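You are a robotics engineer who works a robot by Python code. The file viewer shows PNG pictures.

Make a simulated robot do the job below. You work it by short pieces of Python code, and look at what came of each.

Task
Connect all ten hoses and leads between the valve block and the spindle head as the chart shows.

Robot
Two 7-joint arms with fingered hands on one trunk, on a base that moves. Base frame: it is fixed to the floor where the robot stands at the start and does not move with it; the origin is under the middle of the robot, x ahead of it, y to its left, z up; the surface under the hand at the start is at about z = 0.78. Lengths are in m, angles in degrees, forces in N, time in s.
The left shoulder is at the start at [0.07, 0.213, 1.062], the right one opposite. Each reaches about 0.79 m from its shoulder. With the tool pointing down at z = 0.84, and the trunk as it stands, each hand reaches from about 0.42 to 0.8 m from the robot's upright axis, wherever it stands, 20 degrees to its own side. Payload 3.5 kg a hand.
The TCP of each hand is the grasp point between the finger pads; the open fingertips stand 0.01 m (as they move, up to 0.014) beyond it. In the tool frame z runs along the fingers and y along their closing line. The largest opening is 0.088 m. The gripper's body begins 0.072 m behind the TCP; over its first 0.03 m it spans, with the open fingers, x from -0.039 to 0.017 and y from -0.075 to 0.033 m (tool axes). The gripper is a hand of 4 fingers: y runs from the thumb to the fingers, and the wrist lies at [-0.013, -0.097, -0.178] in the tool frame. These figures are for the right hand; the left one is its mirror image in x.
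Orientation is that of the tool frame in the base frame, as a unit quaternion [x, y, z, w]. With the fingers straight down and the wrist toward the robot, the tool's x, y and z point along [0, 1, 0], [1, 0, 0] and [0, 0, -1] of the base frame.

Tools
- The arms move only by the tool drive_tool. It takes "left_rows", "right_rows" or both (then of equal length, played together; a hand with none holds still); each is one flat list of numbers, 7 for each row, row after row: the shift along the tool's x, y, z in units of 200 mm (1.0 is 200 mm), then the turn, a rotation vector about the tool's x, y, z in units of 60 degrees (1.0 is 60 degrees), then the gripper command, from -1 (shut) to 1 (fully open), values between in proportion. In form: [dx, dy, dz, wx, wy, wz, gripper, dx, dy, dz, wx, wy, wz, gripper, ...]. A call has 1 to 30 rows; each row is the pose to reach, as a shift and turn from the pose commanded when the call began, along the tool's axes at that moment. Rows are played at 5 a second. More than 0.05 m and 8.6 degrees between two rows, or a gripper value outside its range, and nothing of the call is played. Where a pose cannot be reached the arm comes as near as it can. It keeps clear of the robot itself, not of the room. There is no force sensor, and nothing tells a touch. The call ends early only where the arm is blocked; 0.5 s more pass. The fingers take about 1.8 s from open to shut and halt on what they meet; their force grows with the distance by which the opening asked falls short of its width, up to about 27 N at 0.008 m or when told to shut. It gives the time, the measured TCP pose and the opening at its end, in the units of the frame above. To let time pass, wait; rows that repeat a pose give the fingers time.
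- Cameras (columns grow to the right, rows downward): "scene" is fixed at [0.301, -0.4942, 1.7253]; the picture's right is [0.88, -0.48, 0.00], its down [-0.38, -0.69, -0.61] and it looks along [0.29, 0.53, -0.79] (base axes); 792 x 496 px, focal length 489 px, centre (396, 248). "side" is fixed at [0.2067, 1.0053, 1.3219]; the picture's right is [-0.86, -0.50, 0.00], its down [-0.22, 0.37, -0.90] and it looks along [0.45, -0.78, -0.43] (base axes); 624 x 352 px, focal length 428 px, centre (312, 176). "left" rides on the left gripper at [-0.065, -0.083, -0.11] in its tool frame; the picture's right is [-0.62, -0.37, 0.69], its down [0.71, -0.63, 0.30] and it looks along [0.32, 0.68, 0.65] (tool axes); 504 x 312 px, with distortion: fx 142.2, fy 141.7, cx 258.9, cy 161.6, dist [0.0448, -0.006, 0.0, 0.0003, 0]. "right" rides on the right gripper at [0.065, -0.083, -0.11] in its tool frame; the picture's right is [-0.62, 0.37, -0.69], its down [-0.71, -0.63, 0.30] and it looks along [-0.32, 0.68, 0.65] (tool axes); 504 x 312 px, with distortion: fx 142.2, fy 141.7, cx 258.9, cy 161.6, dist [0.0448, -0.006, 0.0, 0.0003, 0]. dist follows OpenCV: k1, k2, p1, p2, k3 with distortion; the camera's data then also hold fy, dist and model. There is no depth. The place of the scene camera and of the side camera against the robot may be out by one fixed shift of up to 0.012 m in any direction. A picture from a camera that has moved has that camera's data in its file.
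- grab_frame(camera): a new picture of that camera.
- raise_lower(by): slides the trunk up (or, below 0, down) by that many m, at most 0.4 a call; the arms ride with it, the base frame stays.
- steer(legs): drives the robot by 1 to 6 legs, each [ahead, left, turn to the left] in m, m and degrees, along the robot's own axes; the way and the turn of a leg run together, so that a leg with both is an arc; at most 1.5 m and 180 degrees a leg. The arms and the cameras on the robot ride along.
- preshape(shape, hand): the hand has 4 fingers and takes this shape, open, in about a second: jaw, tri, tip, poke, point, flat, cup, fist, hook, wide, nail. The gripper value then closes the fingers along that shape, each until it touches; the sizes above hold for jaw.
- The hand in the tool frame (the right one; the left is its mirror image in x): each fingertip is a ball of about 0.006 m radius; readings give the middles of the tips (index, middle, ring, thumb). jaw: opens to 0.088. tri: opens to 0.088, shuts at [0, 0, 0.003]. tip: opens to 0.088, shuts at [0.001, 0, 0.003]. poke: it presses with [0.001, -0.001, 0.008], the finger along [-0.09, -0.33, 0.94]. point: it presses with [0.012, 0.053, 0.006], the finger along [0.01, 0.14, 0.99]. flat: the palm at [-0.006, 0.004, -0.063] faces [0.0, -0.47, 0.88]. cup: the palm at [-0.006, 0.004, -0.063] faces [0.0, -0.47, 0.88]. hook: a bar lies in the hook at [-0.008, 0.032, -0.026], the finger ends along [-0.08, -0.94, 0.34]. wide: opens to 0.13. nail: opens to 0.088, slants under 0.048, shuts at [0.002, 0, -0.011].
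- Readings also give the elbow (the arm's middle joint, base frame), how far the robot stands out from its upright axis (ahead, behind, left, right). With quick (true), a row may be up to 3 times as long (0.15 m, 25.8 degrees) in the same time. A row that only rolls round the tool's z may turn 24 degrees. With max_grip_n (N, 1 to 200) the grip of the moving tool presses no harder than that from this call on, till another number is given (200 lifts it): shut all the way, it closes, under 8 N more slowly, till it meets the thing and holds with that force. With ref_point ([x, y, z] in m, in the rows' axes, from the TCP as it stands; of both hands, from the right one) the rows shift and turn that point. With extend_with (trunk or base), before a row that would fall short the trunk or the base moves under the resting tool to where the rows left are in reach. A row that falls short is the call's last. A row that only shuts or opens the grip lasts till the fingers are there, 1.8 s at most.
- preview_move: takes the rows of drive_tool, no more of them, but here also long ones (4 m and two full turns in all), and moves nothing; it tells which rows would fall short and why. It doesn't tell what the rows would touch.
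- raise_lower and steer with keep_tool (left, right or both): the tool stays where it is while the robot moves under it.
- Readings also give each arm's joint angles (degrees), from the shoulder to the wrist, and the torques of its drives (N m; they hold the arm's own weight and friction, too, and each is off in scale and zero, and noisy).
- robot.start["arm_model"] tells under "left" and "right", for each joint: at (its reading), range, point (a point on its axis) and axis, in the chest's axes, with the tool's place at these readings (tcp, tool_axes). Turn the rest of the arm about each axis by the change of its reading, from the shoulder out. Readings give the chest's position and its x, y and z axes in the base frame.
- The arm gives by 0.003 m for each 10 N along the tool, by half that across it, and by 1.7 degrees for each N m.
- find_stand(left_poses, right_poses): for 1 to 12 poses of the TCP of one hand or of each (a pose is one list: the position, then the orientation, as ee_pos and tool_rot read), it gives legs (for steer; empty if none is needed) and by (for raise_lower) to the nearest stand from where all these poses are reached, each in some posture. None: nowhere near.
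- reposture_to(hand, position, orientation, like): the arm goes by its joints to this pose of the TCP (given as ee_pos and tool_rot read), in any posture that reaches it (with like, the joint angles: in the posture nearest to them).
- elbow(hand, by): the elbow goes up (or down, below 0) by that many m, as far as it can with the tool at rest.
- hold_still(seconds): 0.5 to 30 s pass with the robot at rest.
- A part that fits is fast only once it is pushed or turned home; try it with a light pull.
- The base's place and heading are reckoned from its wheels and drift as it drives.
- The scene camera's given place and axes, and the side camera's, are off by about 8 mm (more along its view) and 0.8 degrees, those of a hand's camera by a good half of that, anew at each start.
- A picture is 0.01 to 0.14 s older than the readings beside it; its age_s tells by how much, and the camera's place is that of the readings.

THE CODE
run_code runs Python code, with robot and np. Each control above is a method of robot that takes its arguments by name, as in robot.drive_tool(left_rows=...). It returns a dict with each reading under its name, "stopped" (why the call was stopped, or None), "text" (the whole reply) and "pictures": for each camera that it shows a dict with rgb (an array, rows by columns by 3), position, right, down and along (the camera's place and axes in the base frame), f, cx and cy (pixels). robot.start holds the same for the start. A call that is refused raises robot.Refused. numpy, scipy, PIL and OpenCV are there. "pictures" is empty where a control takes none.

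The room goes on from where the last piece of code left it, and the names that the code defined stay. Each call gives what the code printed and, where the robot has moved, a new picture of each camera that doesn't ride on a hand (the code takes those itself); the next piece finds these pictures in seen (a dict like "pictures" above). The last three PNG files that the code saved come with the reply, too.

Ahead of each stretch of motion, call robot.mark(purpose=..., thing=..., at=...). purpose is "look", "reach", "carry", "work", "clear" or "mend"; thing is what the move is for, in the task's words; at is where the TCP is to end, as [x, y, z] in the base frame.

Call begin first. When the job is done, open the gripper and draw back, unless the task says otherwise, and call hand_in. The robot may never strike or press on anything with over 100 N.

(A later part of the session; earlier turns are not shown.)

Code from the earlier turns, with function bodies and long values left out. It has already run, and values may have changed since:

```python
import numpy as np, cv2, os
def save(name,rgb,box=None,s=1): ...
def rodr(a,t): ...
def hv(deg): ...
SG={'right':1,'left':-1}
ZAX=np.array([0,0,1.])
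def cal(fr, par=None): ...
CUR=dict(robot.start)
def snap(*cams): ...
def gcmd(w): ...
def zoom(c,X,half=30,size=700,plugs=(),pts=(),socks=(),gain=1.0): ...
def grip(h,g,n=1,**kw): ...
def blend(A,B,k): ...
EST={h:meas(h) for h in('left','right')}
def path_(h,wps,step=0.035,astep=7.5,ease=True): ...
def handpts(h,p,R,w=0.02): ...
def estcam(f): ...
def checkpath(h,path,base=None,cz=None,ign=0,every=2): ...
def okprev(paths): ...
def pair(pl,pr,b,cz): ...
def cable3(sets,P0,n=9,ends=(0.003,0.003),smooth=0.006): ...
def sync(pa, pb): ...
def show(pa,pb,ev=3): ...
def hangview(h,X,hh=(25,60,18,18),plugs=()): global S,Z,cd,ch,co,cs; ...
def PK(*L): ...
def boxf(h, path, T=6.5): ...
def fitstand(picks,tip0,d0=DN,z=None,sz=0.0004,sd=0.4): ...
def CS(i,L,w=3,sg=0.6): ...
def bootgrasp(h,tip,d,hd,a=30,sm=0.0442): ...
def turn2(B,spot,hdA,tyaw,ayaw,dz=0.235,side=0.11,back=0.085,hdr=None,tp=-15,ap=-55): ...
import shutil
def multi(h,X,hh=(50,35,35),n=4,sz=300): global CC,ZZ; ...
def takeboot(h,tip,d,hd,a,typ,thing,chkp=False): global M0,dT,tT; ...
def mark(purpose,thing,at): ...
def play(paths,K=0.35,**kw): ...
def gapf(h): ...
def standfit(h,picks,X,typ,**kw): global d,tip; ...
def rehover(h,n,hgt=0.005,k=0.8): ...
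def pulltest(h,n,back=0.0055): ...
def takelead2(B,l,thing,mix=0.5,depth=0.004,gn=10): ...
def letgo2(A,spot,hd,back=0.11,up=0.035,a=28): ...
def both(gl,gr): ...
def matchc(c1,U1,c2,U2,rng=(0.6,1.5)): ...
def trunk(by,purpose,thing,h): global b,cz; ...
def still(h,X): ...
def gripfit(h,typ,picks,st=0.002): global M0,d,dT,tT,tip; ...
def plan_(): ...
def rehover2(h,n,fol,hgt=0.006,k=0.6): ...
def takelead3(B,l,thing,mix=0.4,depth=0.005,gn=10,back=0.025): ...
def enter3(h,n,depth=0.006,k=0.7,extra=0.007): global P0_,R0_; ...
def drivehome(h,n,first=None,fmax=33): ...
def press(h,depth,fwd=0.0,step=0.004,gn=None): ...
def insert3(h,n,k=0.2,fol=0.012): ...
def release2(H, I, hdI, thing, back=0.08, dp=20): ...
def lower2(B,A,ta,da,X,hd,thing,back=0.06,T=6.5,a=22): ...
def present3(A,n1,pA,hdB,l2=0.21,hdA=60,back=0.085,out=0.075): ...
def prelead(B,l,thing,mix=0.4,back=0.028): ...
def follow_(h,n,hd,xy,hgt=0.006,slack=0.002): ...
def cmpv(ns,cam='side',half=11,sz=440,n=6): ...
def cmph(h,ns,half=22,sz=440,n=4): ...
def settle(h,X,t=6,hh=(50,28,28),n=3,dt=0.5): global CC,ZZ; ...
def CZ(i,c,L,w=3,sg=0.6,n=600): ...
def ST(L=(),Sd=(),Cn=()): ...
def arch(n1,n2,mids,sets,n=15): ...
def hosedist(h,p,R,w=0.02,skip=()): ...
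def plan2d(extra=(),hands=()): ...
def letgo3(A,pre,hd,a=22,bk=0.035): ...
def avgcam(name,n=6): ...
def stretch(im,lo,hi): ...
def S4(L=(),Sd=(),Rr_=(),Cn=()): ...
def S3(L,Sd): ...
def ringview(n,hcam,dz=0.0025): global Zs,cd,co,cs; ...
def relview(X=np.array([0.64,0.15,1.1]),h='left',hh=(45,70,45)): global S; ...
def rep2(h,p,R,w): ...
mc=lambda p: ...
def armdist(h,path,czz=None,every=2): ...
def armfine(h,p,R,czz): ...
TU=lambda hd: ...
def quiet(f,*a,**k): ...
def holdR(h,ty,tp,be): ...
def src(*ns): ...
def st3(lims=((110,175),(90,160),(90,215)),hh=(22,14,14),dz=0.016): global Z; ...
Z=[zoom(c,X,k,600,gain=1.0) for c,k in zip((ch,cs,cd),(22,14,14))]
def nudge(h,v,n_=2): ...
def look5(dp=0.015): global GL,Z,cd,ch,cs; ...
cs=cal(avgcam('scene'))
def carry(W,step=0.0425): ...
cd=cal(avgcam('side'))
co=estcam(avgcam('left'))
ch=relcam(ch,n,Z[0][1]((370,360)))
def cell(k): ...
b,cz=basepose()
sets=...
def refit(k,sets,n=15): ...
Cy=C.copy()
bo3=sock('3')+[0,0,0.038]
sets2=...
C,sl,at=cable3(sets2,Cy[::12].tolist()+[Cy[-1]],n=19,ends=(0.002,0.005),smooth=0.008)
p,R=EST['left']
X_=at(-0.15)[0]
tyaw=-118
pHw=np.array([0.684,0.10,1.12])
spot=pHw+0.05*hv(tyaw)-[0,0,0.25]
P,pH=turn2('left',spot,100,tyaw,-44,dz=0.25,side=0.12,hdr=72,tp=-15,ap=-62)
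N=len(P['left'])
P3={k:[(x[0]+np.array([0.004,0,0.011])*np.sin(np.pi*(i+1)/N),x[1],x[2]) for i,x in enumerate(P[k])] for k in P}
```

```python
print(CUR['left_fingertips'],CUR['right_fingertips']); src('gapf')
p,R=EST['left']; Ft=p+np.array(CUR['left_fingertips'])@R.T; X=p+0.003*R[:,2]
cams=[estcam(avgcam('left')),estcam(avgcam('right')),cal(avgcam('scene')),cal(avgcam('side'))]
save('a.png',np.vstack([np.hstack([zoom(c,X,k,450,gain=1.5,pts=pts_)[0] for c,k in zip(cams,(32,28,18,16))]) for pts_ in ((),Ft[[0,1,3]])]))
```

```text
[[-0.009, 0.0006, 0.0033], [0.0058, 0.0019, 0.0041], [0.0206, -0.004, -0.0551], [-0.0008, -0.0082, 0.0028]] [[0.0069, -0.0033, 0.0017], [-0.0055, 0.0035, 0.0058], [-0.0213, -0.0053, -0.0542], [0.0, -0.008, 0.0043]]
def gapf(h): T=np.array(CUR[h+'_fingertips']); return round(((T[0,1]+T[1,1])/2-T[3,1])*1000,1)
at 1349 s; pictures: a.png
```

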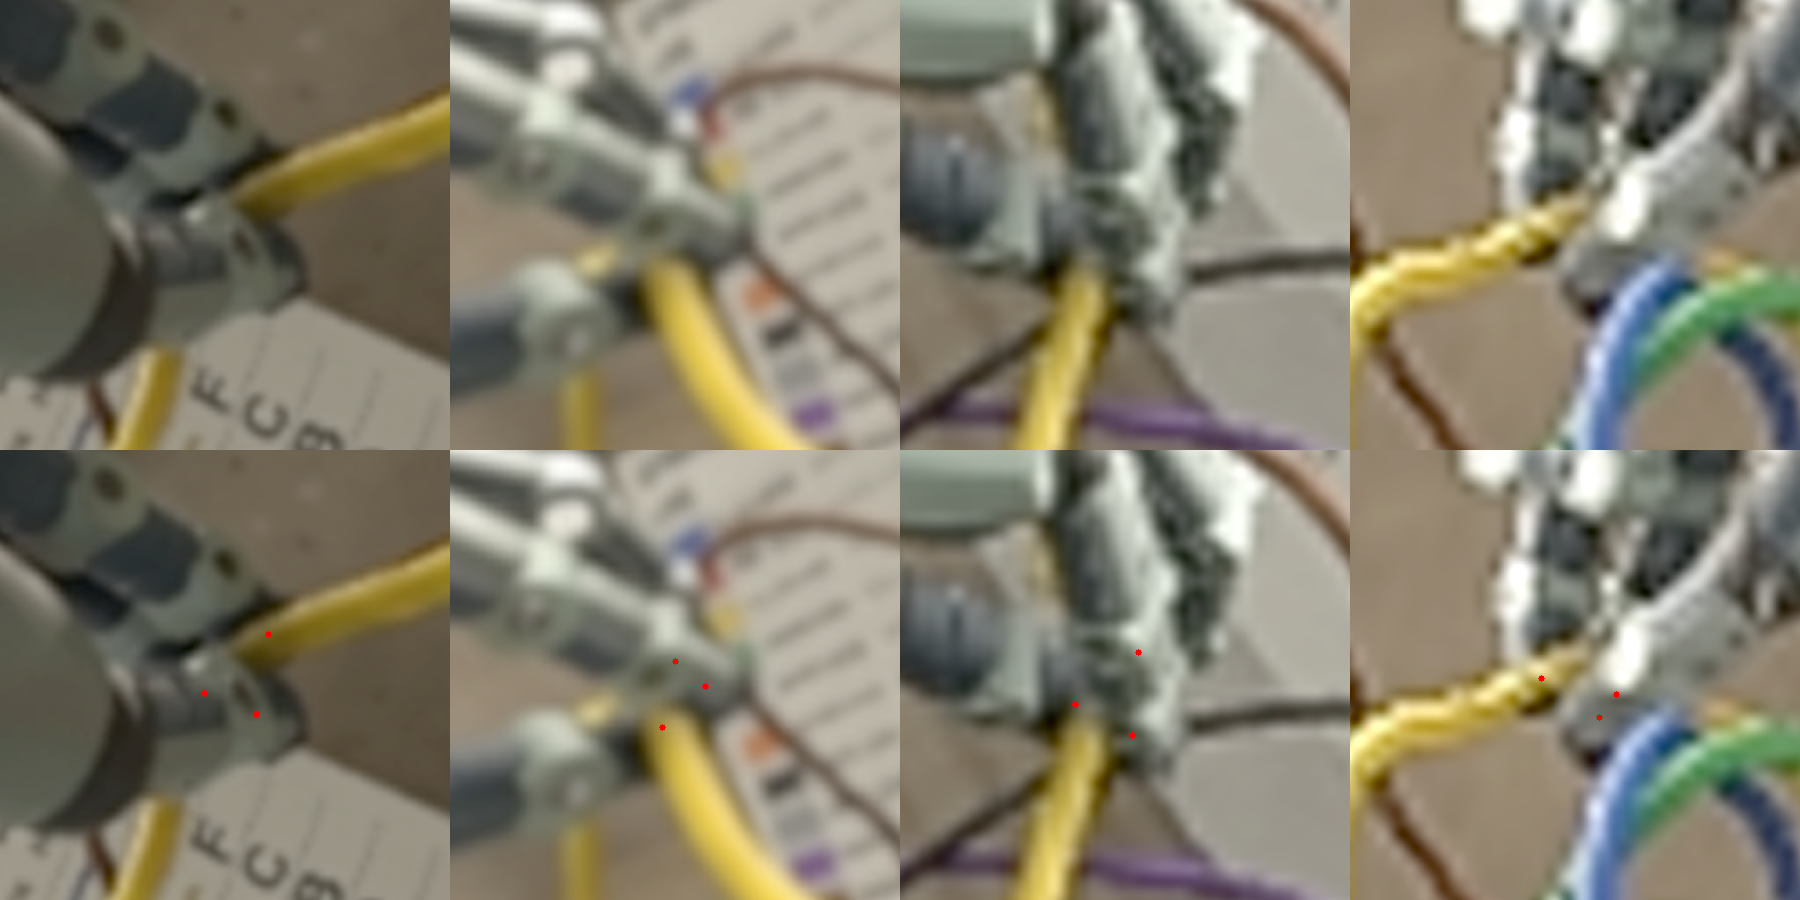

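```python
pre=np.array([0.652,-0.085,1.01]); pa=letgo3('right',pre,108)
print([hosedist('right',*x[:2],0.03)[0] for x in pa[::2]]); show([(*EST['left'],0)],pa,4)
if checkpath('right',pa)>0.005 and okprev({'right':pa}):
    mark('reach','yellow hose plug',pre); grip('right',gcmd(0.03)); play({'right':pa})
    S=snap(); X=np.array([0.64,0.03,0.99]); save('a.png',np.hstack([zoom(cal(S['side']),X,60,450,gain=1.3)[0],zoom(cal(S['scene']),X,70,450,gain=1.3)[0],zoom(estcam(S['left']),X,110,450,gain=1.3)[0],zoom(estcam(S['right']),X,110,450,gain=1.3)[0]]))
```

```text
[(0.084, 'brown', 'mid'), (0.107, 'brown', 'mid'), (0.11, 'brown', 'mid'), (0.104, 'brown', 'idx'), (0.092, 'brown', 'idx'), (0.081, 'brown', 'idx'), (0.075, 'brown', 'idx')]
0 [0.684 0.1   1.119] [ 0.662 -0.029  1.101] d 0.132 L m29 e0.000 R m33 e0.000 gap 0.099 idx1/idx
4 [0.684 0.1   1.119] [ 0.648 -0.08   1.079] d 0.188 L m29 e0.000 R m34 e0.000 gap 0.150 idx1/idx
8 [0.684 0.1   1.119] [ 0.648 -0.087  1.039] d 0.207 L m29 e0.000 R m39 e0.000 gap 0.166 idx1/idx1
12 [0.684 0.1   1.119] [ 0.652 -0.085  1.01 ] d 0.217 L m29 e0.000 R m42 e0.000 gap 0.149 cam/cam
right rows 13 min margin 26 ikerr 0.000 closest 0.084 ('idx', 'H', 12)
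right open 0.035 tips [[0.0067, 0.0218, 0.0036], [0.0004, -0.0228, 0.0016]] t 1350.4
right at [ 0.6544 -0.0835  1.009 ] err mm [ 2.4  1.5 -1. ] deg [ 0.  -0.3 -0.3] open 0.0302 q [128  14  -3 101 -29   0 -18] t 1353.6
at 1355 s; pictures: scene, side, a.png
```

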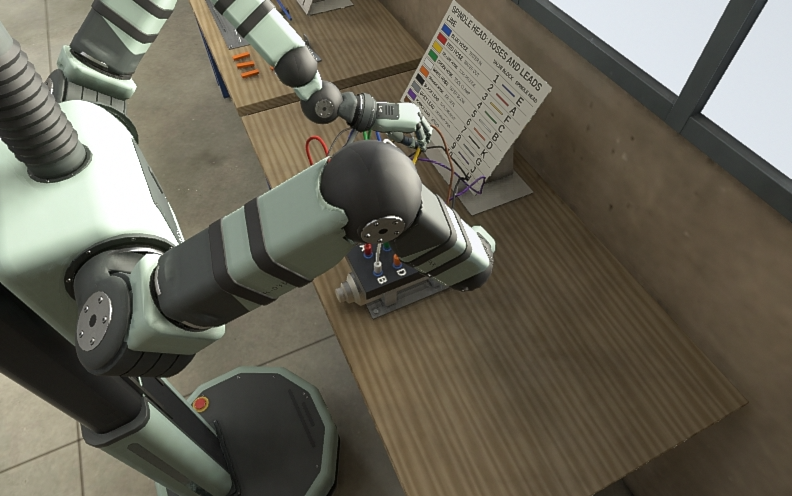

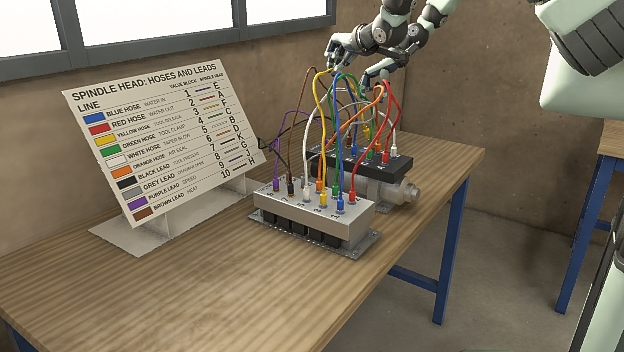

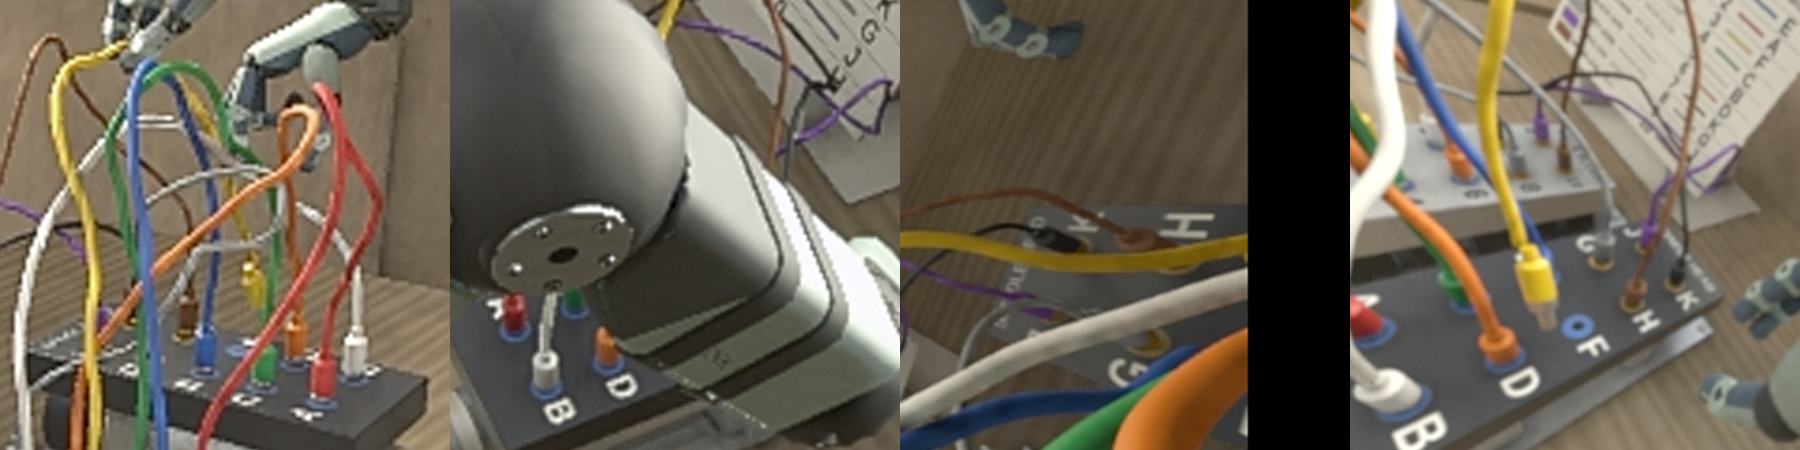

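```python
h='right'; n='F'; X=np.array([0.622,0.005,0.965]); multi('right',X,hh=(30,25,16),n=4); shutil.copy('a.png','b.png')
hangview('right',X,hh=(25,70,18,14))
```

```text
loc right ['F'] shift mm [0.9 0.3 0.3] deg [ 0.02 -0.03 -0.01] rms px 0.04
at 1358 s; pictures: b.png, a.png
```

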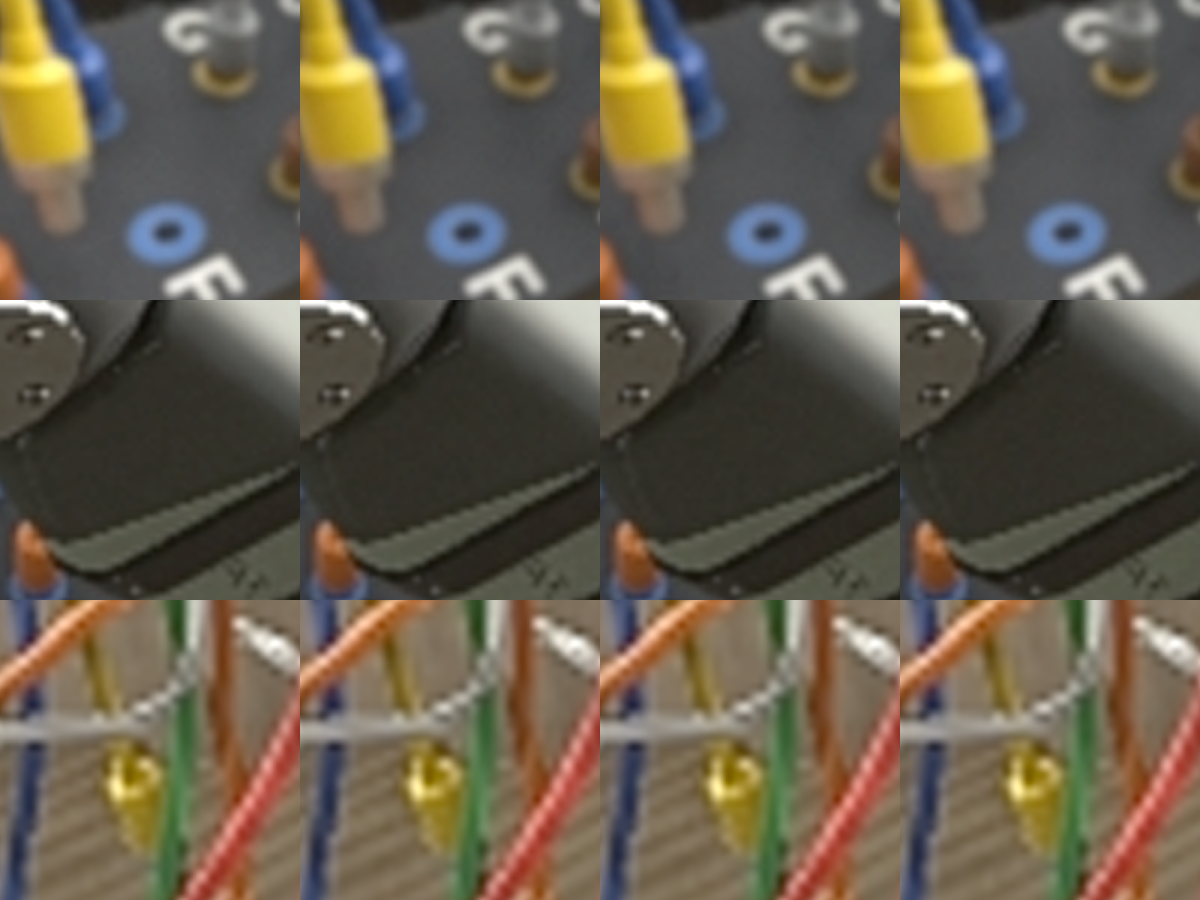

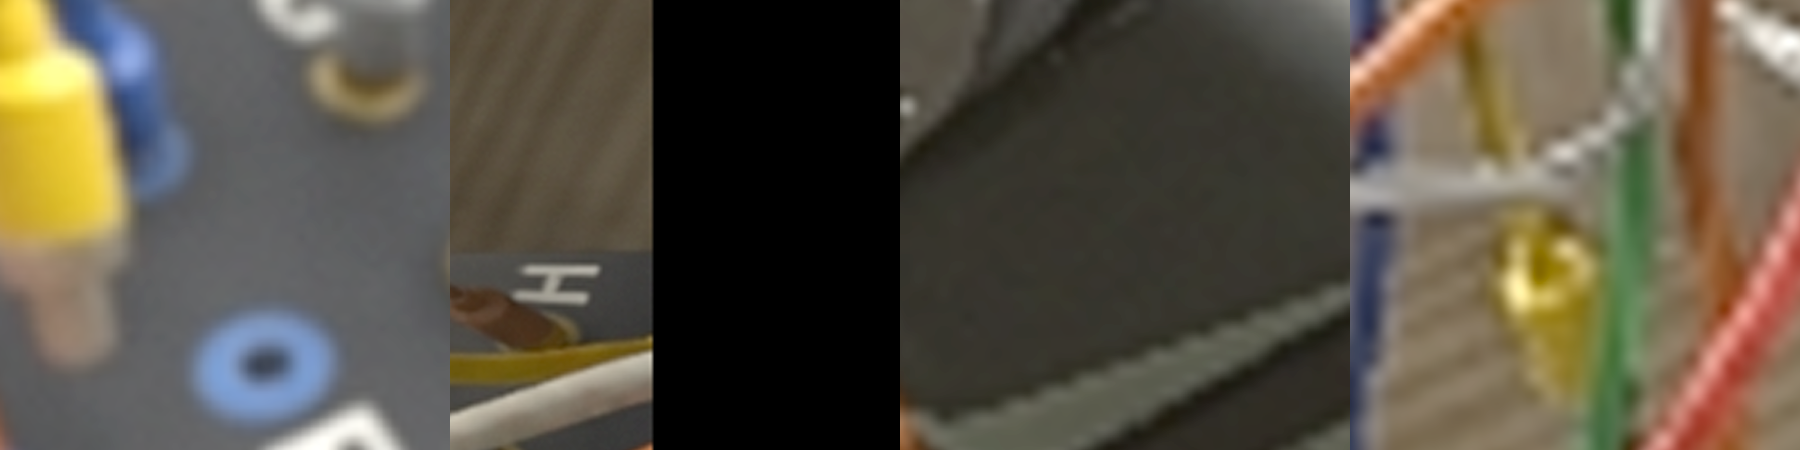

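```python
tip,d=fitstand(PK((0,0.0,77,340,0.7),(0,0.022,60,222,0.6),(0,0.043,38,72,0.6),(3,0.043,1548,268,0.5),(3,0.022,1578,352,0.8),(3,None,1515,170,0.8),(1,None,640,350,3.0)),np.array([0.61,0.0,0.94]))
X=tip-0.025*d; hangview('right',X,hh=(25,70,18,14)); im0=np.hstack([z[0] for z in Z]); im1=np.hstack([zoom(c,X,k,450,gain=1.4,plugs=[(tip,d,'hose')])[0] for c,k in zip((ch,co,cs,cd),(25,70,18,14))]); save('a.png',np.vstack([im0,im1]))
print('chord',np.linalg.norm(EST['left'][0]-(tip-0.053*d)))
for hd_ in (100,110,118):
    pR=bootgrasp('right',tip,d,hd_,24,0.0492); print(hd_,pR[0].round(3),pair(EST['left'],pR,b,cz)[0],hosedist('right',*pR,0.02)[:3],rep2('right',*pR,0.02)[:2])
```

```text
res [ 0.   0.3  0.9 -0.1 -1.5 -0.1  0.3 -0.  -0.1  0.6  1.2  0.3 -1.2] sd mm [0.7 1.3 1.2] deg [1.3 2.6] tip [0.6067 0.0167 0.9305] d [-0.199 -0.402 -0.894] lean 27
loc right ['F'] shift mm [0.9 0.3 0.3] deg [ 0.02 -0.03 -0.01] rms px 0.04
chord 0.16827844161632757
100 [0.618 0.038 0.98 ] L m30 e0.000 R m28 e0.000 gap 0.005 cam/cam [(-0.003, 'orange', 'th1'), (0.007, 'white', 'th2'), (0.015, 'blue', 'idx')] [(0.03, 'idx', 'E'), (0.038, 'mid', 'E')]
110 [0.618 0.038 0.98 ] L m30 e0.000 R m28 e0.000 gap 0.006 cam/cam [(0.002, 'orange', 'th1'), (0.013, 'blue', 'idx'), (0.014, 'white', 'th2')] [(0.029, 'idx', 'E'), (0.035, 'mid', 'E')]
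118 [0.618 0.038 0.98 ] L m30 e0.000 R m27 e0.000 gap 0.012 cam/cam [(0.005, 'orange', 'th'), (0.011, 'blue', 'idx'), (0.014, 'brown', 'knR')] [(0.029, 'idx', 'E'), (0.033, 'mid', 'E')]
at 1358 s; pictures: a.png
```

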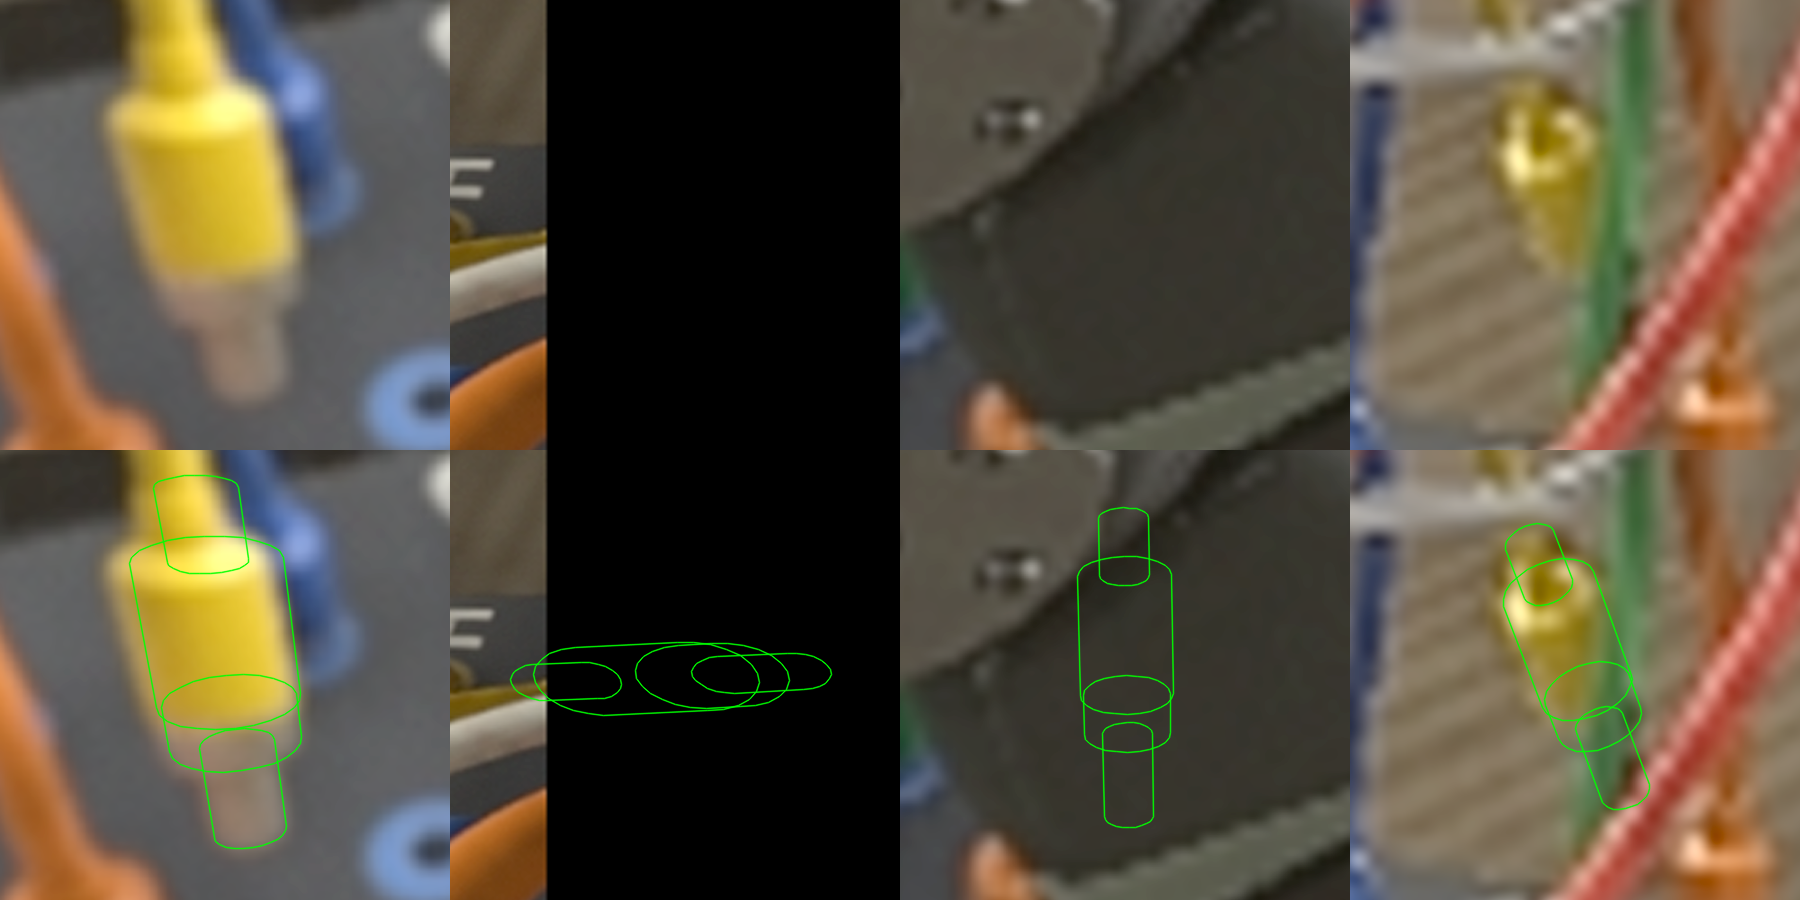

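```python
tip,d=fitstand(PK((0,0.0,243,378,0.6),(0,0.022,226,255,0.6),(0,0.043,190,108,0.5),(0,None,170,20,0.7),(3,0.043,1545,137,0.5),(3,0.022,1578,222,0.8),(3,None,1500,20,0.8)),tip)
pL,RL=EST['left']; tg=SG['left']*RL[:,0]; print(tg.round(2))
def hh_gap(pl,pr,wl=0.005,wr=0.02):
    A,ra=handpts('left',*pl,wl); B,rb=handpts('right',*pr,wr); D=np.linalg.norm(A[:,None]-B[None],axis=2)-ra[:,None]-rb[None]; return D.min()
res=[]
for sx in (0.008,0.016,0.024):
 for sy in (0.0,-0.01):
  for sz in (0.0,-0.01):
   for yw in (-8,0,8):
    for rt in (-20,-10,0,10):
     Q=rodr(ZAX,np.radians(yw)); R2=Q@rodr(tg,np.radians(rt))@RL; p2=pL+[sx,sy,sz]; t2=p2+Q@(tip-pL); d2=Q@d
     d3=np.linalg.norm(p2-bo3)
     if d3>0.303: continue
     cl=hosedist('left',p2,R2,0.005)[0]
     for hd_ in (112,120):
      for a_ in (27,):
       pR=bootgrasp('right',t2,d2,hd_,a_,0.0492); cr=hosedist('right',*pR,0.02)[0]; g=hh_gap((p2,R2),pR)
       res.append((round(min(cl[0],cr[0],g-0.008),3),sx,sy,sz,yw,rt,hd_,a_,round(d3,3),cl,cr,round(g,3),t2.round(3).tolist()))
res.sort(key=lambda x:-x[0])
for r_ in res[:14]: print(r_)
```

```text
res [ 0.   0.8  0.6 -1.  -1.2  0.3 -0.2 -0.6  1.   0.4  0.9  1.3 -0.6] sd mm [0.6 1.1 1.1] deg [1.  2.5] tip [0.6064 0.0167 0.9311] d [-0.176 -0.425 -0.888] lean 27
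[-0.45 -0.85 -0.26]
(0.008, 0.008, 0.0, 0.0, 0, -20, 112, 27, np.float64(0.297), (0.028, 'brown', 'mid'), (0.008, 'orange', 'th1'), np.float64(0.029), [0.614, 0.017, 0.931])
(0.008, 0.008, 0.0, 0.0, 0, -20, 120, 27, np.float64(0.297), (0.028, 'brown', 'mid'), (0.008, 'brown', 'knR'), np.float64(0.027), [0.614, 0.017, 0.931])
(0.008, 0.008, 0.0, 0.0, 0, -10, 120, 27, np.float64(0.297), (0.029, 'brown', 'mid'), (0.008, 'brown', 'knR'), np.float64(0.017), [0.614, 0.017, 0.931])
(0.008, 0.008, 0.0, 0.0, 0, 10, 120, 27, np.float64(0.297), (0.022, 'green', 'flange'), (0.008, 'brown', 'knR'), np.float64(0.018), [0.614, 0.017, 0.931])
(np.float64(0.007), 0.008, 0.0, 0.0, 0, -10, 112, 27, np.float64(0.297), (0.029, 'brown', 'mid'), (0.008, 'orange', 'th1'), np.float64(0.015), [0.614, 0.017, 0.931])
(0.007, 0.008, -0.01, -0.01, 0, -20, 112, 27, np.float64(0.296), (0.024, 'brown', 'mid'), (0.007, 'brown', 'ringA'), np.float64(0.029), [0.614, 0.007, 0.921])
(np.float64(0.007), 0.008, -0.01, -0.01, 0, -10, 112, 27, np.float64(0.296), (0.024, 'brown', 'mid'), (0.007, 'brown', 'ringA'), np.float64(0.015), [0.614, 0.007, 0.921])
(np.float64(0.006), 0.008, 0.0, 0.0, 0, 0, 120, 27, np.float64(0.297), (0.029, 'brown', 'mid'), (0.008, 'brown', 'knR'), np.float64(0.014), [0.614, 0.017, 0.931])
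(0.006, 0.016, 0.0, 0.0, 0, -20, 112, 27, np.float64(0.299), (0.021, 'brown', 'mid'), (0.006, 'brown', 'knR'), np.float64(0.029), [0.622, 0.017, 0.931])
(0.006, 0.016, 0.0, 0.0, 0, -10, 112, 27, np.float64(0.299), (0.021, 'brown', 'mid'), (0.006, 'brown', 'knR'), np.float64(0.015), [0.622, 0.017, 0.931])
(0.005, 0.008, 0.0, -0.01, 0, -20, 112, 27, np.float64(0.29), (0.023, 'brown', 'idx1'), (0.005, 'orange', 'th1'), np.float64(0.029), [0.614, 0.017, 0.921])
(0.005, 0.008, 0.0, -0.01, 0, -10, 112, 27, np.float64(0.29), (0.027, 'brown', 'mid'), (0.005, 'orange', 'th1'), np.float64(0.015), [0.614, 0.017, 0.921])
(0.004, 0.008, 0.0, 0.0, 8, -20, 112, 27, np.float64(0.297), (0.027, 'brown', 'idx1'), (0.004, 'brown', 'ringA'), np.float64(0.021), [0.627, 0.007, 0.931])
(0.004, 0.008, 0.0, 0.0, 8, -20, 120, 27, np.float64(0.297), (0.027, 'brown', 'idx1'), (0.004, 'brown', 'knR'), np.float64(0.029), [0.627, 0.007, 0.931])
at 1358 s; pictures: none, as the robot has not moved
```

```python
R2=rodr(tg,np.radians(-17))@RL; sh=np.array([0.014,-0.004,-0.004]); t2=tip+sh; d2=d
pg,Rg=bootgrasp('right',t2,d2,113,27,0.0492); pre=pg-0.05*hv(100)+[0,0,0.004]
print(np.linalg.norm(pL+sh-bo3),hosedist('left',pL+sh,R2,0.005)[:2],pair((pL+sh,R2),(pg,Rg),b,cz)[0],hosedist('right',pg,Rg,0.02)[:3])
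P={'left':boxf('left',path_('left',[(pL+sh,R2,None)],step=0.008,astep=4),T=4.5),'right':path_('right',[(pre,Rg,gcmd(0.024))],step=0.015,astep=4)}
P['left'],P['right']=sync(P['left'],P['right']); show(P['left'],P['right'],4); print([hosedist('right',*x[:2],0.03)[0] for x in P['right'][::3]])
if checkpath('right',P['right'])>0.005 and okprev(P):
    mark('reach','yellow hose plug',pre); play(P); print(gapf('left')); X=t2-0.025*d2; multi('right',X,hh=(30,20,16)); shutil.copy('a.png','b.png'); hangview('right',X,hh=(25,70,16,14))
```

```text
0.2982758784495278 [(0.021, 'brown', 'mid'), (0.049, 'blue', 'th2')] L m37 e0.000 R m28 e0.000 gap 0.024 cam/cam [(0.005, 'brown', 'knR'), (0.014, 'orange', 'th1'), (0.016, 'blue', 'idx')]
0 [0.684 0.1   1.119] [ 0.652 -0.081  1.008] d 0.215 L m29 e0.000 R m42 e0.000 gap 0.143 cam/cam
4 [0.691 0.098 1.117] [ 0.646 -0.049  0.995] d 0.197 L m36 e0.000 R m38 e0.000 gap 0.088 cam/cam
8 [0.698 0.096 1.115] [ 0.64  -0.018  0.982] d 0.185 L m37 e0.000 R m31 e0.000 gap 0.044 cam/cam
9 [0.698 0.096 1.115] [ 0.639 -0.014  0.98 ] d 0.184 L m37 e0.000 R m30 e0.000 gap 0.041 cam/cam
[(0.07, 'brown', 'idx1'), (0.042, 'brown', 'idx1'), (0.012, 'brown', 'idx1'), (-0.008, 'brown', 'idx2')]
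right rows 10 min margin 25 ikerr 0.000 closest 0.005 ('idx1', 'H', 9)
at 1358 s; pictures: none, as the robot has not moved
```

```python
for sx in (0.008,0.014):
 t2=tip+[sx,-0.004,-0.004]
 for hd_ in (100,106,112):
  pg,Rg=bootgrasp('right',t2,d2,hd_,27,0.0492)
  for ad in (70,80,90):
    out=[]
    for bk in (0.075,0.06,0.045,0.03,0.015,0):
        out.append(hosedist('right',pg-bk*hv(ad),Rg,0.022)[0])
    print(sx,hd_,ad,out)
```

```text
0.008 100 70 [(0.038, 'brown', 'idx2'), (0.027, 'brown', 'idx2'), (0.019, 'brown', 'idx2'), (0.017, 'brown', 'idx2'), (0.008, 'orange', 'th'), (0.002, 'orange', 'th1')]
0.008 100 80 [(0.032, 'brown', 'idx2'), (0.02, 'brown', 'idx2'), (0.012, 'brown', 'idx2'), (0.013, 'brown', 'idx2'), (0.009, 'orange', 'cam'), (0.002, 'orange', 'th1')]
0.008 100 90 [(0.026, 'brown', 'idx2'), (0.013, 'brown', 'idx2'), (0.005, 'brown', 'idx2'), (0.008, 'brown', 'idx2'), (0.008, 'orange', 'cam'), (0.002, 'orange', 'th1')]
0.008 106 70 [(0.036, 'brown', 'idx2'), (0.026, 'brown', 'idx2'), (0.019, 'brown', 'idx2'), (0.02, 'brown', 'idx2'), (0.01, 'orange', 'th'), (0.005, 'orange', 'th1')]
0.008 106 80 [(0.029, 'brown', 'idx2'), (0.018, 'brown', 'idx2'), (0.012, 'brown', 'idx2'), (0.015, 'brown', 'idx2'), (0.012, 'orange', 'th'), (0.005, 'orange', 'th1')]
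0.008 106 90 [(0.023, 'brown', 'idx2'), (0.011, 'brown', 'idx2'), (0.005, 'brown', 'idx2'), (0.011, 'brown', 'idx2'), (0.011, 'brown', 'ringA'), (0.005, 'orange', 'th1')]
0.008 112 70 [(0.035, 'brown', 'idx2'), (0.025, 'brown', 'idx2'), (0.021, 'brown', 'idx2'), (0.021, 'brown', 'ringA'), (0.012, 'brown', 'ringA'), (0.008, 'orange', 'th1')]
0.008 112 80 [(0.027, 'brown', 'idx2'), (0.017, 'brown', 'idx2'), (0.013, 'brown', 'idx2'), (0.017, 'brown', 'ringA'), (0.01, 'brown', 'ringA'), (0.008, 'orange', 'th1')]
0.008 112 90 [(0.02, 'brown', 'idx2'), (0.009, 'brown', 'idx2'), (0.006, 'brown', 'idx2'), (0.014, 'brown', 'idx2'), (0.008, 'brown', 'ringA'), (0.008, 'orange', 'th1')]
0.014 100 70 [(0.034, 'brown', 'idx2'), (0.022, 'brown', 'idx2'), (0.013, 'brown', 'idx2'), (0.013, 'brown', 'idx2'), (0.008, 'orange', 'cam'), (0.003, 'orange', 'cam')]
0.014 100 80 [(0.028, 'brown', 'idx2'), (0.016, 'brown', 'idx2'), (0.007, 'brown', 'idx2'), (0.008, 'brown', 'idx2'), (0.008, 'orange', 'cam'), (0.003, 'orange', 'cam')]
0.014 100 90 [(0.024, 'brown', 'idx2'), (0.011, 'brown', 'idx2'), (-0.0, 'brown', 'idx2'), (0.004, 'brown', 'idx2'), (0.007, 'orange', 'cam'), (0.003, 'orange', 'cam')]
0.014 106 70 [(0.031, 'brown', 'idx2'), (0.02, 'brown', 'idx2'), (0.014, 'brown', 'idx2'), (0.015, 'brown', 'idx2'), (0.01, 'brown', 'ringA'), (0.007, 'brown', 'ringA')]
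0.014 106 80 [(0.025, 'brown', 'idx2'), (0.013, 'brown', 'idx2'), (0.006, 'brown', 'idx2'), (0.011, 'brown', 'idx2'), (0.007, 'brown', 'ringA'), (0.007, 'brown', 'ringA')]
0.014 106 90 [(0.021, 'brown', 'idx2'), (0.007, 'brown', 'idx2'), (-0.001, 'brown', 'idx2'), (0.007, 'brown', 'idx2'), (0.005, 'brown', 'ringA'), (0.007, 'brown', 'ringA')]
0.014 112 70 [(0.03, 'brown', 'idx2'), (0.02, 'brown', 'idx2'), (0.015, 'brown', 'idx2'), (0.016, 'brown', 'ringA'), (0.007, 'brown', 'ringA'), (0.005, 'brown', 'knR')]
0.014 112 80 [(0.023, 'brown', 'idx2'), (0.012, 'brown', 'idx2'), (0.008, 'brown', 'idx2'), (0.013, 'brown', 'ringA'), (0.004, 'brown', 'ringA'), (0.005, 'brown', 'knR')]
0.014 112 90 [(0.017, 'brown', 'idx2'), (0.004, 'brown', 'idx2'), (0.0, 'brown', 'idx2'), (0.01, 'brown', 'ringA'), (0.002, 'brown', 'ringA'), (0.005, 'brown', 'knR')]
at 1358 s; pictures: none, as the robot has not moved
```

```python
sh=np.array([0.011,-0.004,-0.004]); t2=tip+sh
pg,Rg=bootgrasp('right',t2,d2,111,27,0.0492); pre=pg-0.05*hv(78)+[0,0,0.003]
P={'left':boxf('left',path_('left',[(pL+sh,R2,None)],step=0.008,astep=4),T=4.5),'right':path_('right',[(np.array([0.625,-0.05,0.992]),blend(EST['right'],(pg,Rg),0.6)[1],gcmd(0.024)),(pre,Rg,gcmd(0.022))],step=0.015,astep=4)}
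P['left'],P['right']=sync(P['left'],P['right']); show(P['left'],P['right'],4); hd_l=[hosedist('right',*x[:2],0.024)[0] for x in P['right']]; print(min(hd_l))
if checkpath('right',P['right'])>0.005 and min(hd_l)[0]>0.004 and okprev(P):
    mark('reach','yellow hose plug',pre); play(P); print(gapf('left')); X=t2-0.025*d2; multi('right',X,hh=(30,20,16)); shutil.copy('a.png','b.png'); hangview('right',X,hh=(25,70,16,14))
```

```text
0 [0.684 0.1   1.119] [ 0.65  -0.082  1.008] d 0.216 L m29 e0.000 R m42 e0.000 gap 0.144 cam/cam
4 [0.69  0.098 1.117] [ 0.628 -0.056  0.995] d 0.207 L m35 e0.000 R m39 e0.000 gap 0.089 cam/cam
8 [0.695 0.096 1.115] [ 0.618 -0.018  0.981] d 0.193 L m37 e0.000 R m33 e0.000 gap 0.040 cam/cam
9 [0.695 0.096 1.115] [ 0.617 -0.014  0.979] d 0.191 L m37 e0.000 R m32 e0.000 gap 0.037 cam/cam
(0.013, 'brown', 'idx2')
right rows 10 min margin 26 ikerr 0.000 closest 0.019 ('idx1', 'H', 9)
left at [0.6957 0.098  1.114 ] err mm [ 0.5  1.7 -1.2] deg [0.1 0.2 0.1] open 0.0001 q [137   2  36 102  25  13 -27] t 1361.2
right at [ 0.6161 -0.0144  0.9796] err mm [-1.2 -0.5  0.2] deg [-0.2 -0.1  0.1] open 0.023 q [128  -9   4  98 -11 -13  -4] t 1361.2
8.0
no sockets seen
at 1362 s; pictures: scene, side, b.png, a.png
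```

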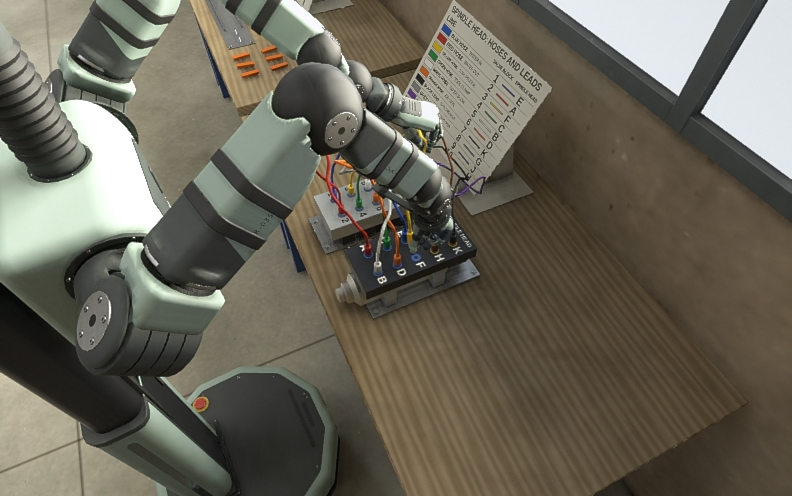

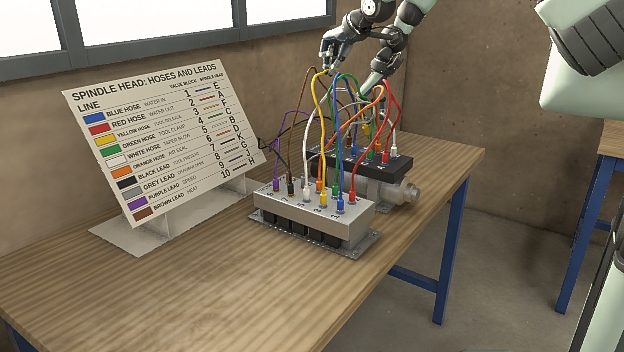

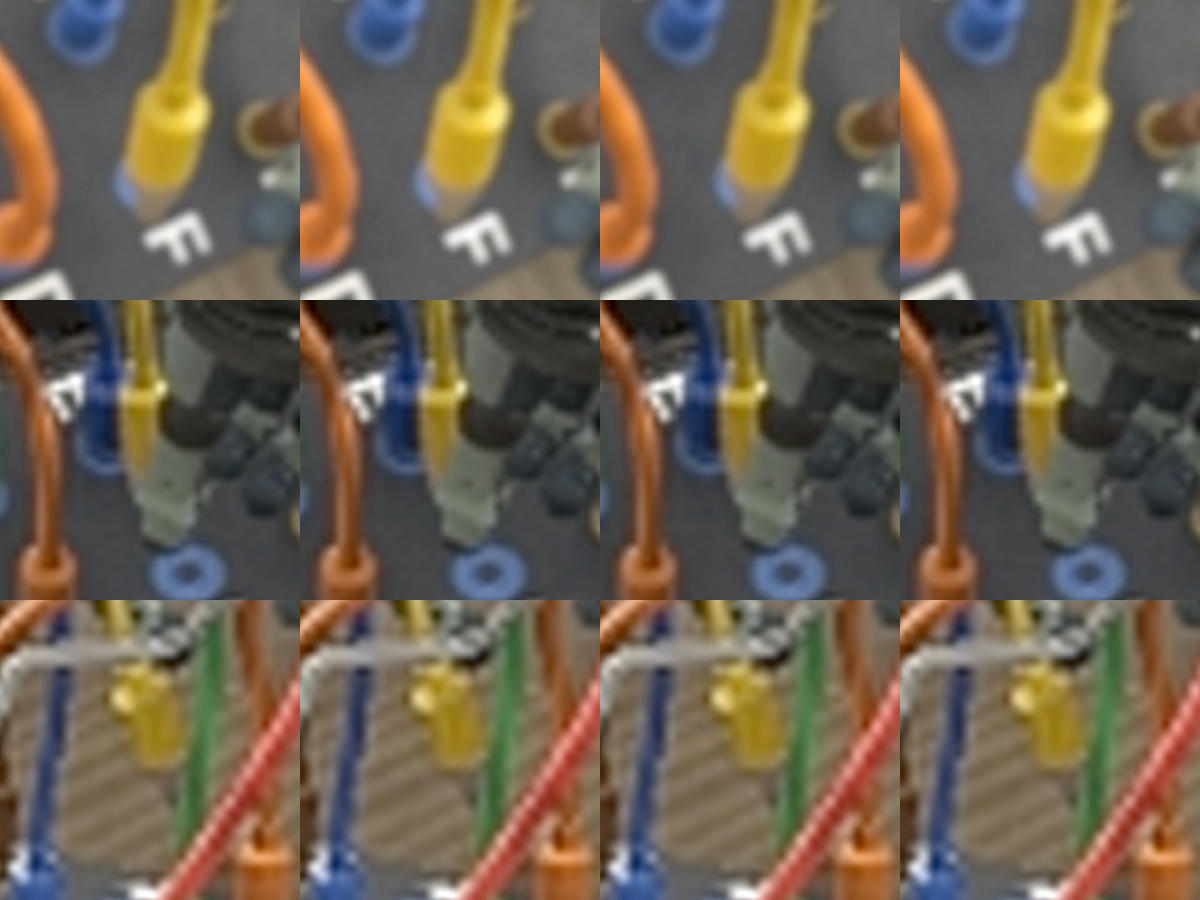

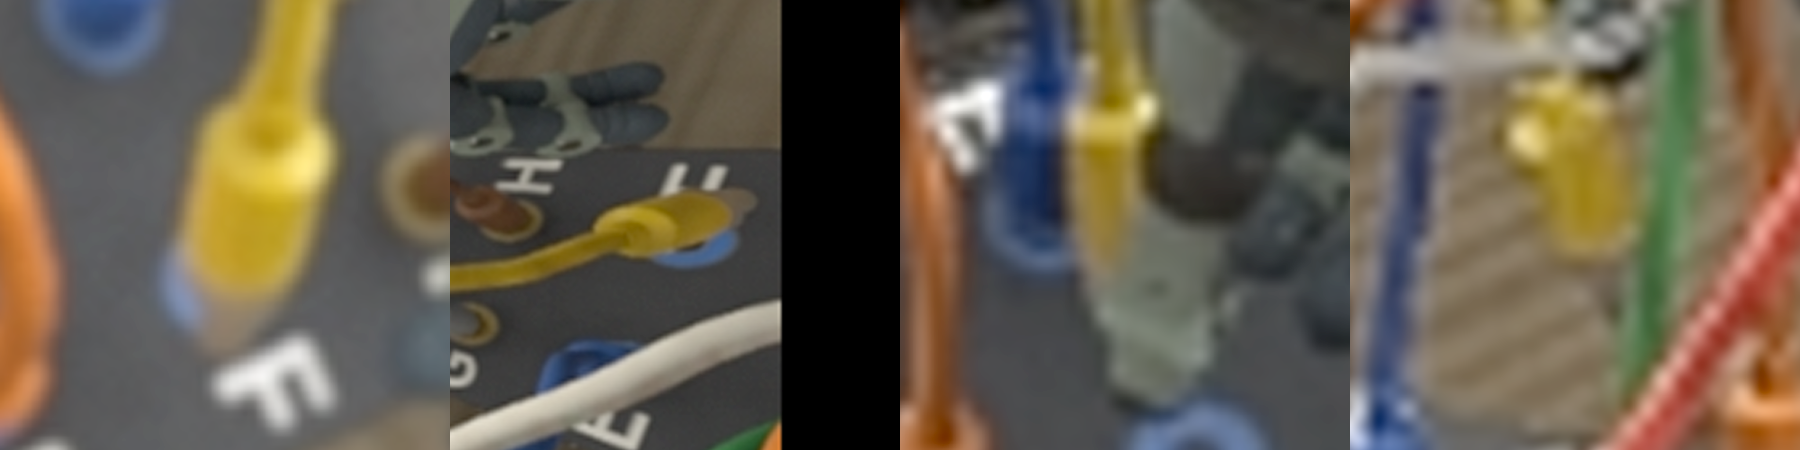

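```python
tip,d=fitstand(PK((0,0.043,268,148,0.5),(0,0.022,240,245,0.6),(0,0.0,224,325,0.8),(1,0.043,632,230,1.2),(1,0.022,700,216,1.2),(1,0.0,738,203,1.2),(2,0.043,1114,118,0.5),(2,None,1120,30,0.6),(3,0.043,1562,128,0.5),(3,0.022,1594,222,0.5)),t2,d0=d2)
save('a.png',np.hstack([zoom(c,X,k,450,gain=1.4,plugs=[(tip,d,'hose')])[0] for c,k in zip((ch,co,cs,cd),(25,70,16,14))]))
print('chord',np.linalg.norm(EST['left'][0]-(tip-0.053*d)))
for hd_,a_ in ((105,26),(111,26),(111,23),(116,26)):
    pR=bootgrasp('right',tip,d,hd_,a_,0.0492); print(hd_,a_,pR[0].round(3),pair(EST['left'],pR,b,cz)[0],hosedist('right',*pR,0.02)[:3])
```

```text
res [ 0.  -0.9  0.6 -0.8  0.9 -1.7  1.6  0.7  0.2 -3.5  0.4 -0.   0.2  1.1 -0.7  0.5 -0.3 -0.7 -0.  -0.2] sd mm [0.5 0.6 0.8] deg [0.9 1.2] tip [0.6173 0.0109 0.9304] d [-0.149 -0.427 -0.892] lean 27
chord 0.16651970921535394
105 26 [0.626 0.033 0.98 ] L m37 e0.000 R m29 e0.000 gap 0.021 cam/wrist [(0.007, 'orange', 'th1'), (0.013, 'brown', 'ringA'), (0.018, 'white', 'th2')]
111 26 [0.626 0.033 0.98 ] L m37 e0.000 R m29 e0.000 gap 0.022 cam/cam [(0.01, 'orange', 'th1'), (0.012, 'brown', 'ringA'), (0.018, 'blue', 'idx')]
111 23 [0.626 0.033 0.98 ] L m37 e0.000 R m28 e0.000 gap 0.024 cam/wrist [(0.01, 'orange', 'th1'), (0.013, 'brown', 'ringA'), (0.017, 'blue', 'idx')]
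116 26 [0.626 0.033 0.98 ] L m37 e0.000 R m28 e0.000 gap 0.020 cam/cam [(0.011, 'brown', 'knR'), (0.013, 'orange', 'th'), (0.016, 'blue', 'idx')]
at 1362 s; pictures: a.png
```

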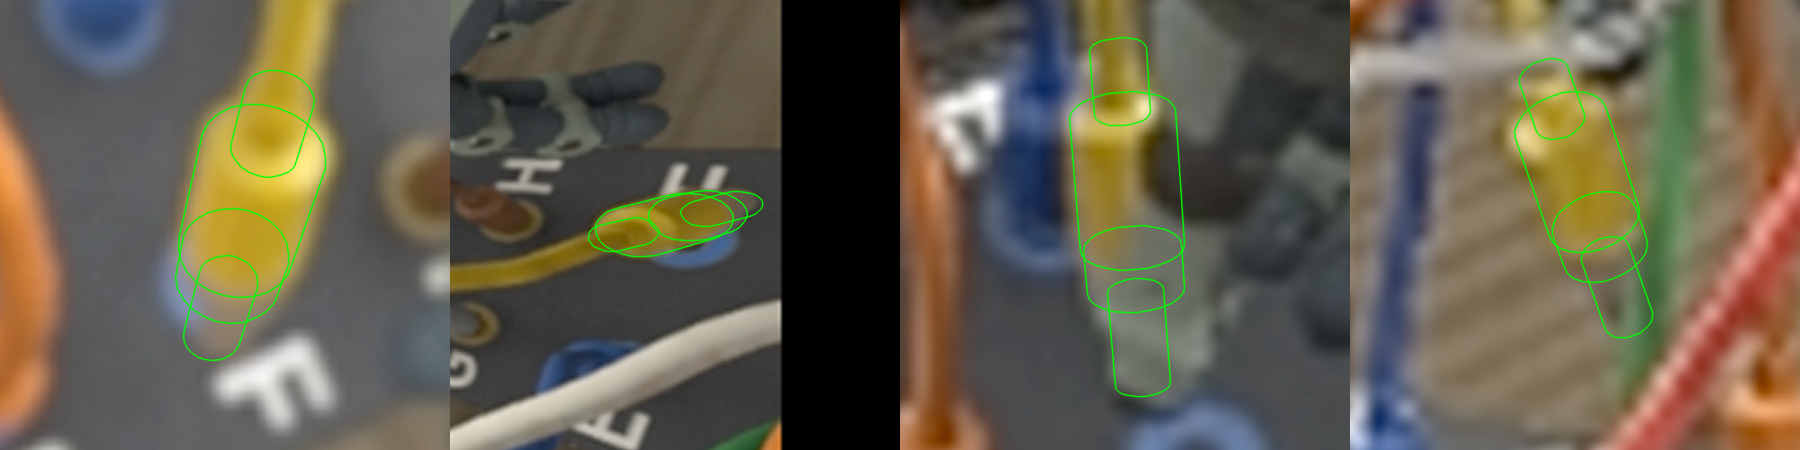

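```python
takeboot('right',tip,d,111,24,'hose','yellow hose plug'); print(gapf('right'))
co=estcam(avgcam('left')); Zo=zoom(co,tip-0.025*d,45,600,gain=1.6); save('b.png',np.hstack([Zo[0],zoom(co,tip-0.025*d,45,600,gain=1.6,plugs=[(tip,d,'hose')])[0]]))
```

```text
right at [0.6257 0.0325 0.9787] err mm [-0.3 -0.8 -1. ] deg [-0.   0.1 -0.1] open 0.0208 q [128 -14  11  93  -3 -14   0] t 1363.6
right open 0.0024 tips [[0.007, 0.0071, 0.0034], [0.0006, -0.007, 0.0022]] t 1365.3
[[0.007, 0.0071, 0.0034], [-0.0074, 0.0063, 0.0028], [-0.0212, -0.0067, -0.0505], [0.0006, -0.007, 0.0022]]
no sockets seen
13.7
at 1365 s; pictures: scene, side, a.png, b.png
```

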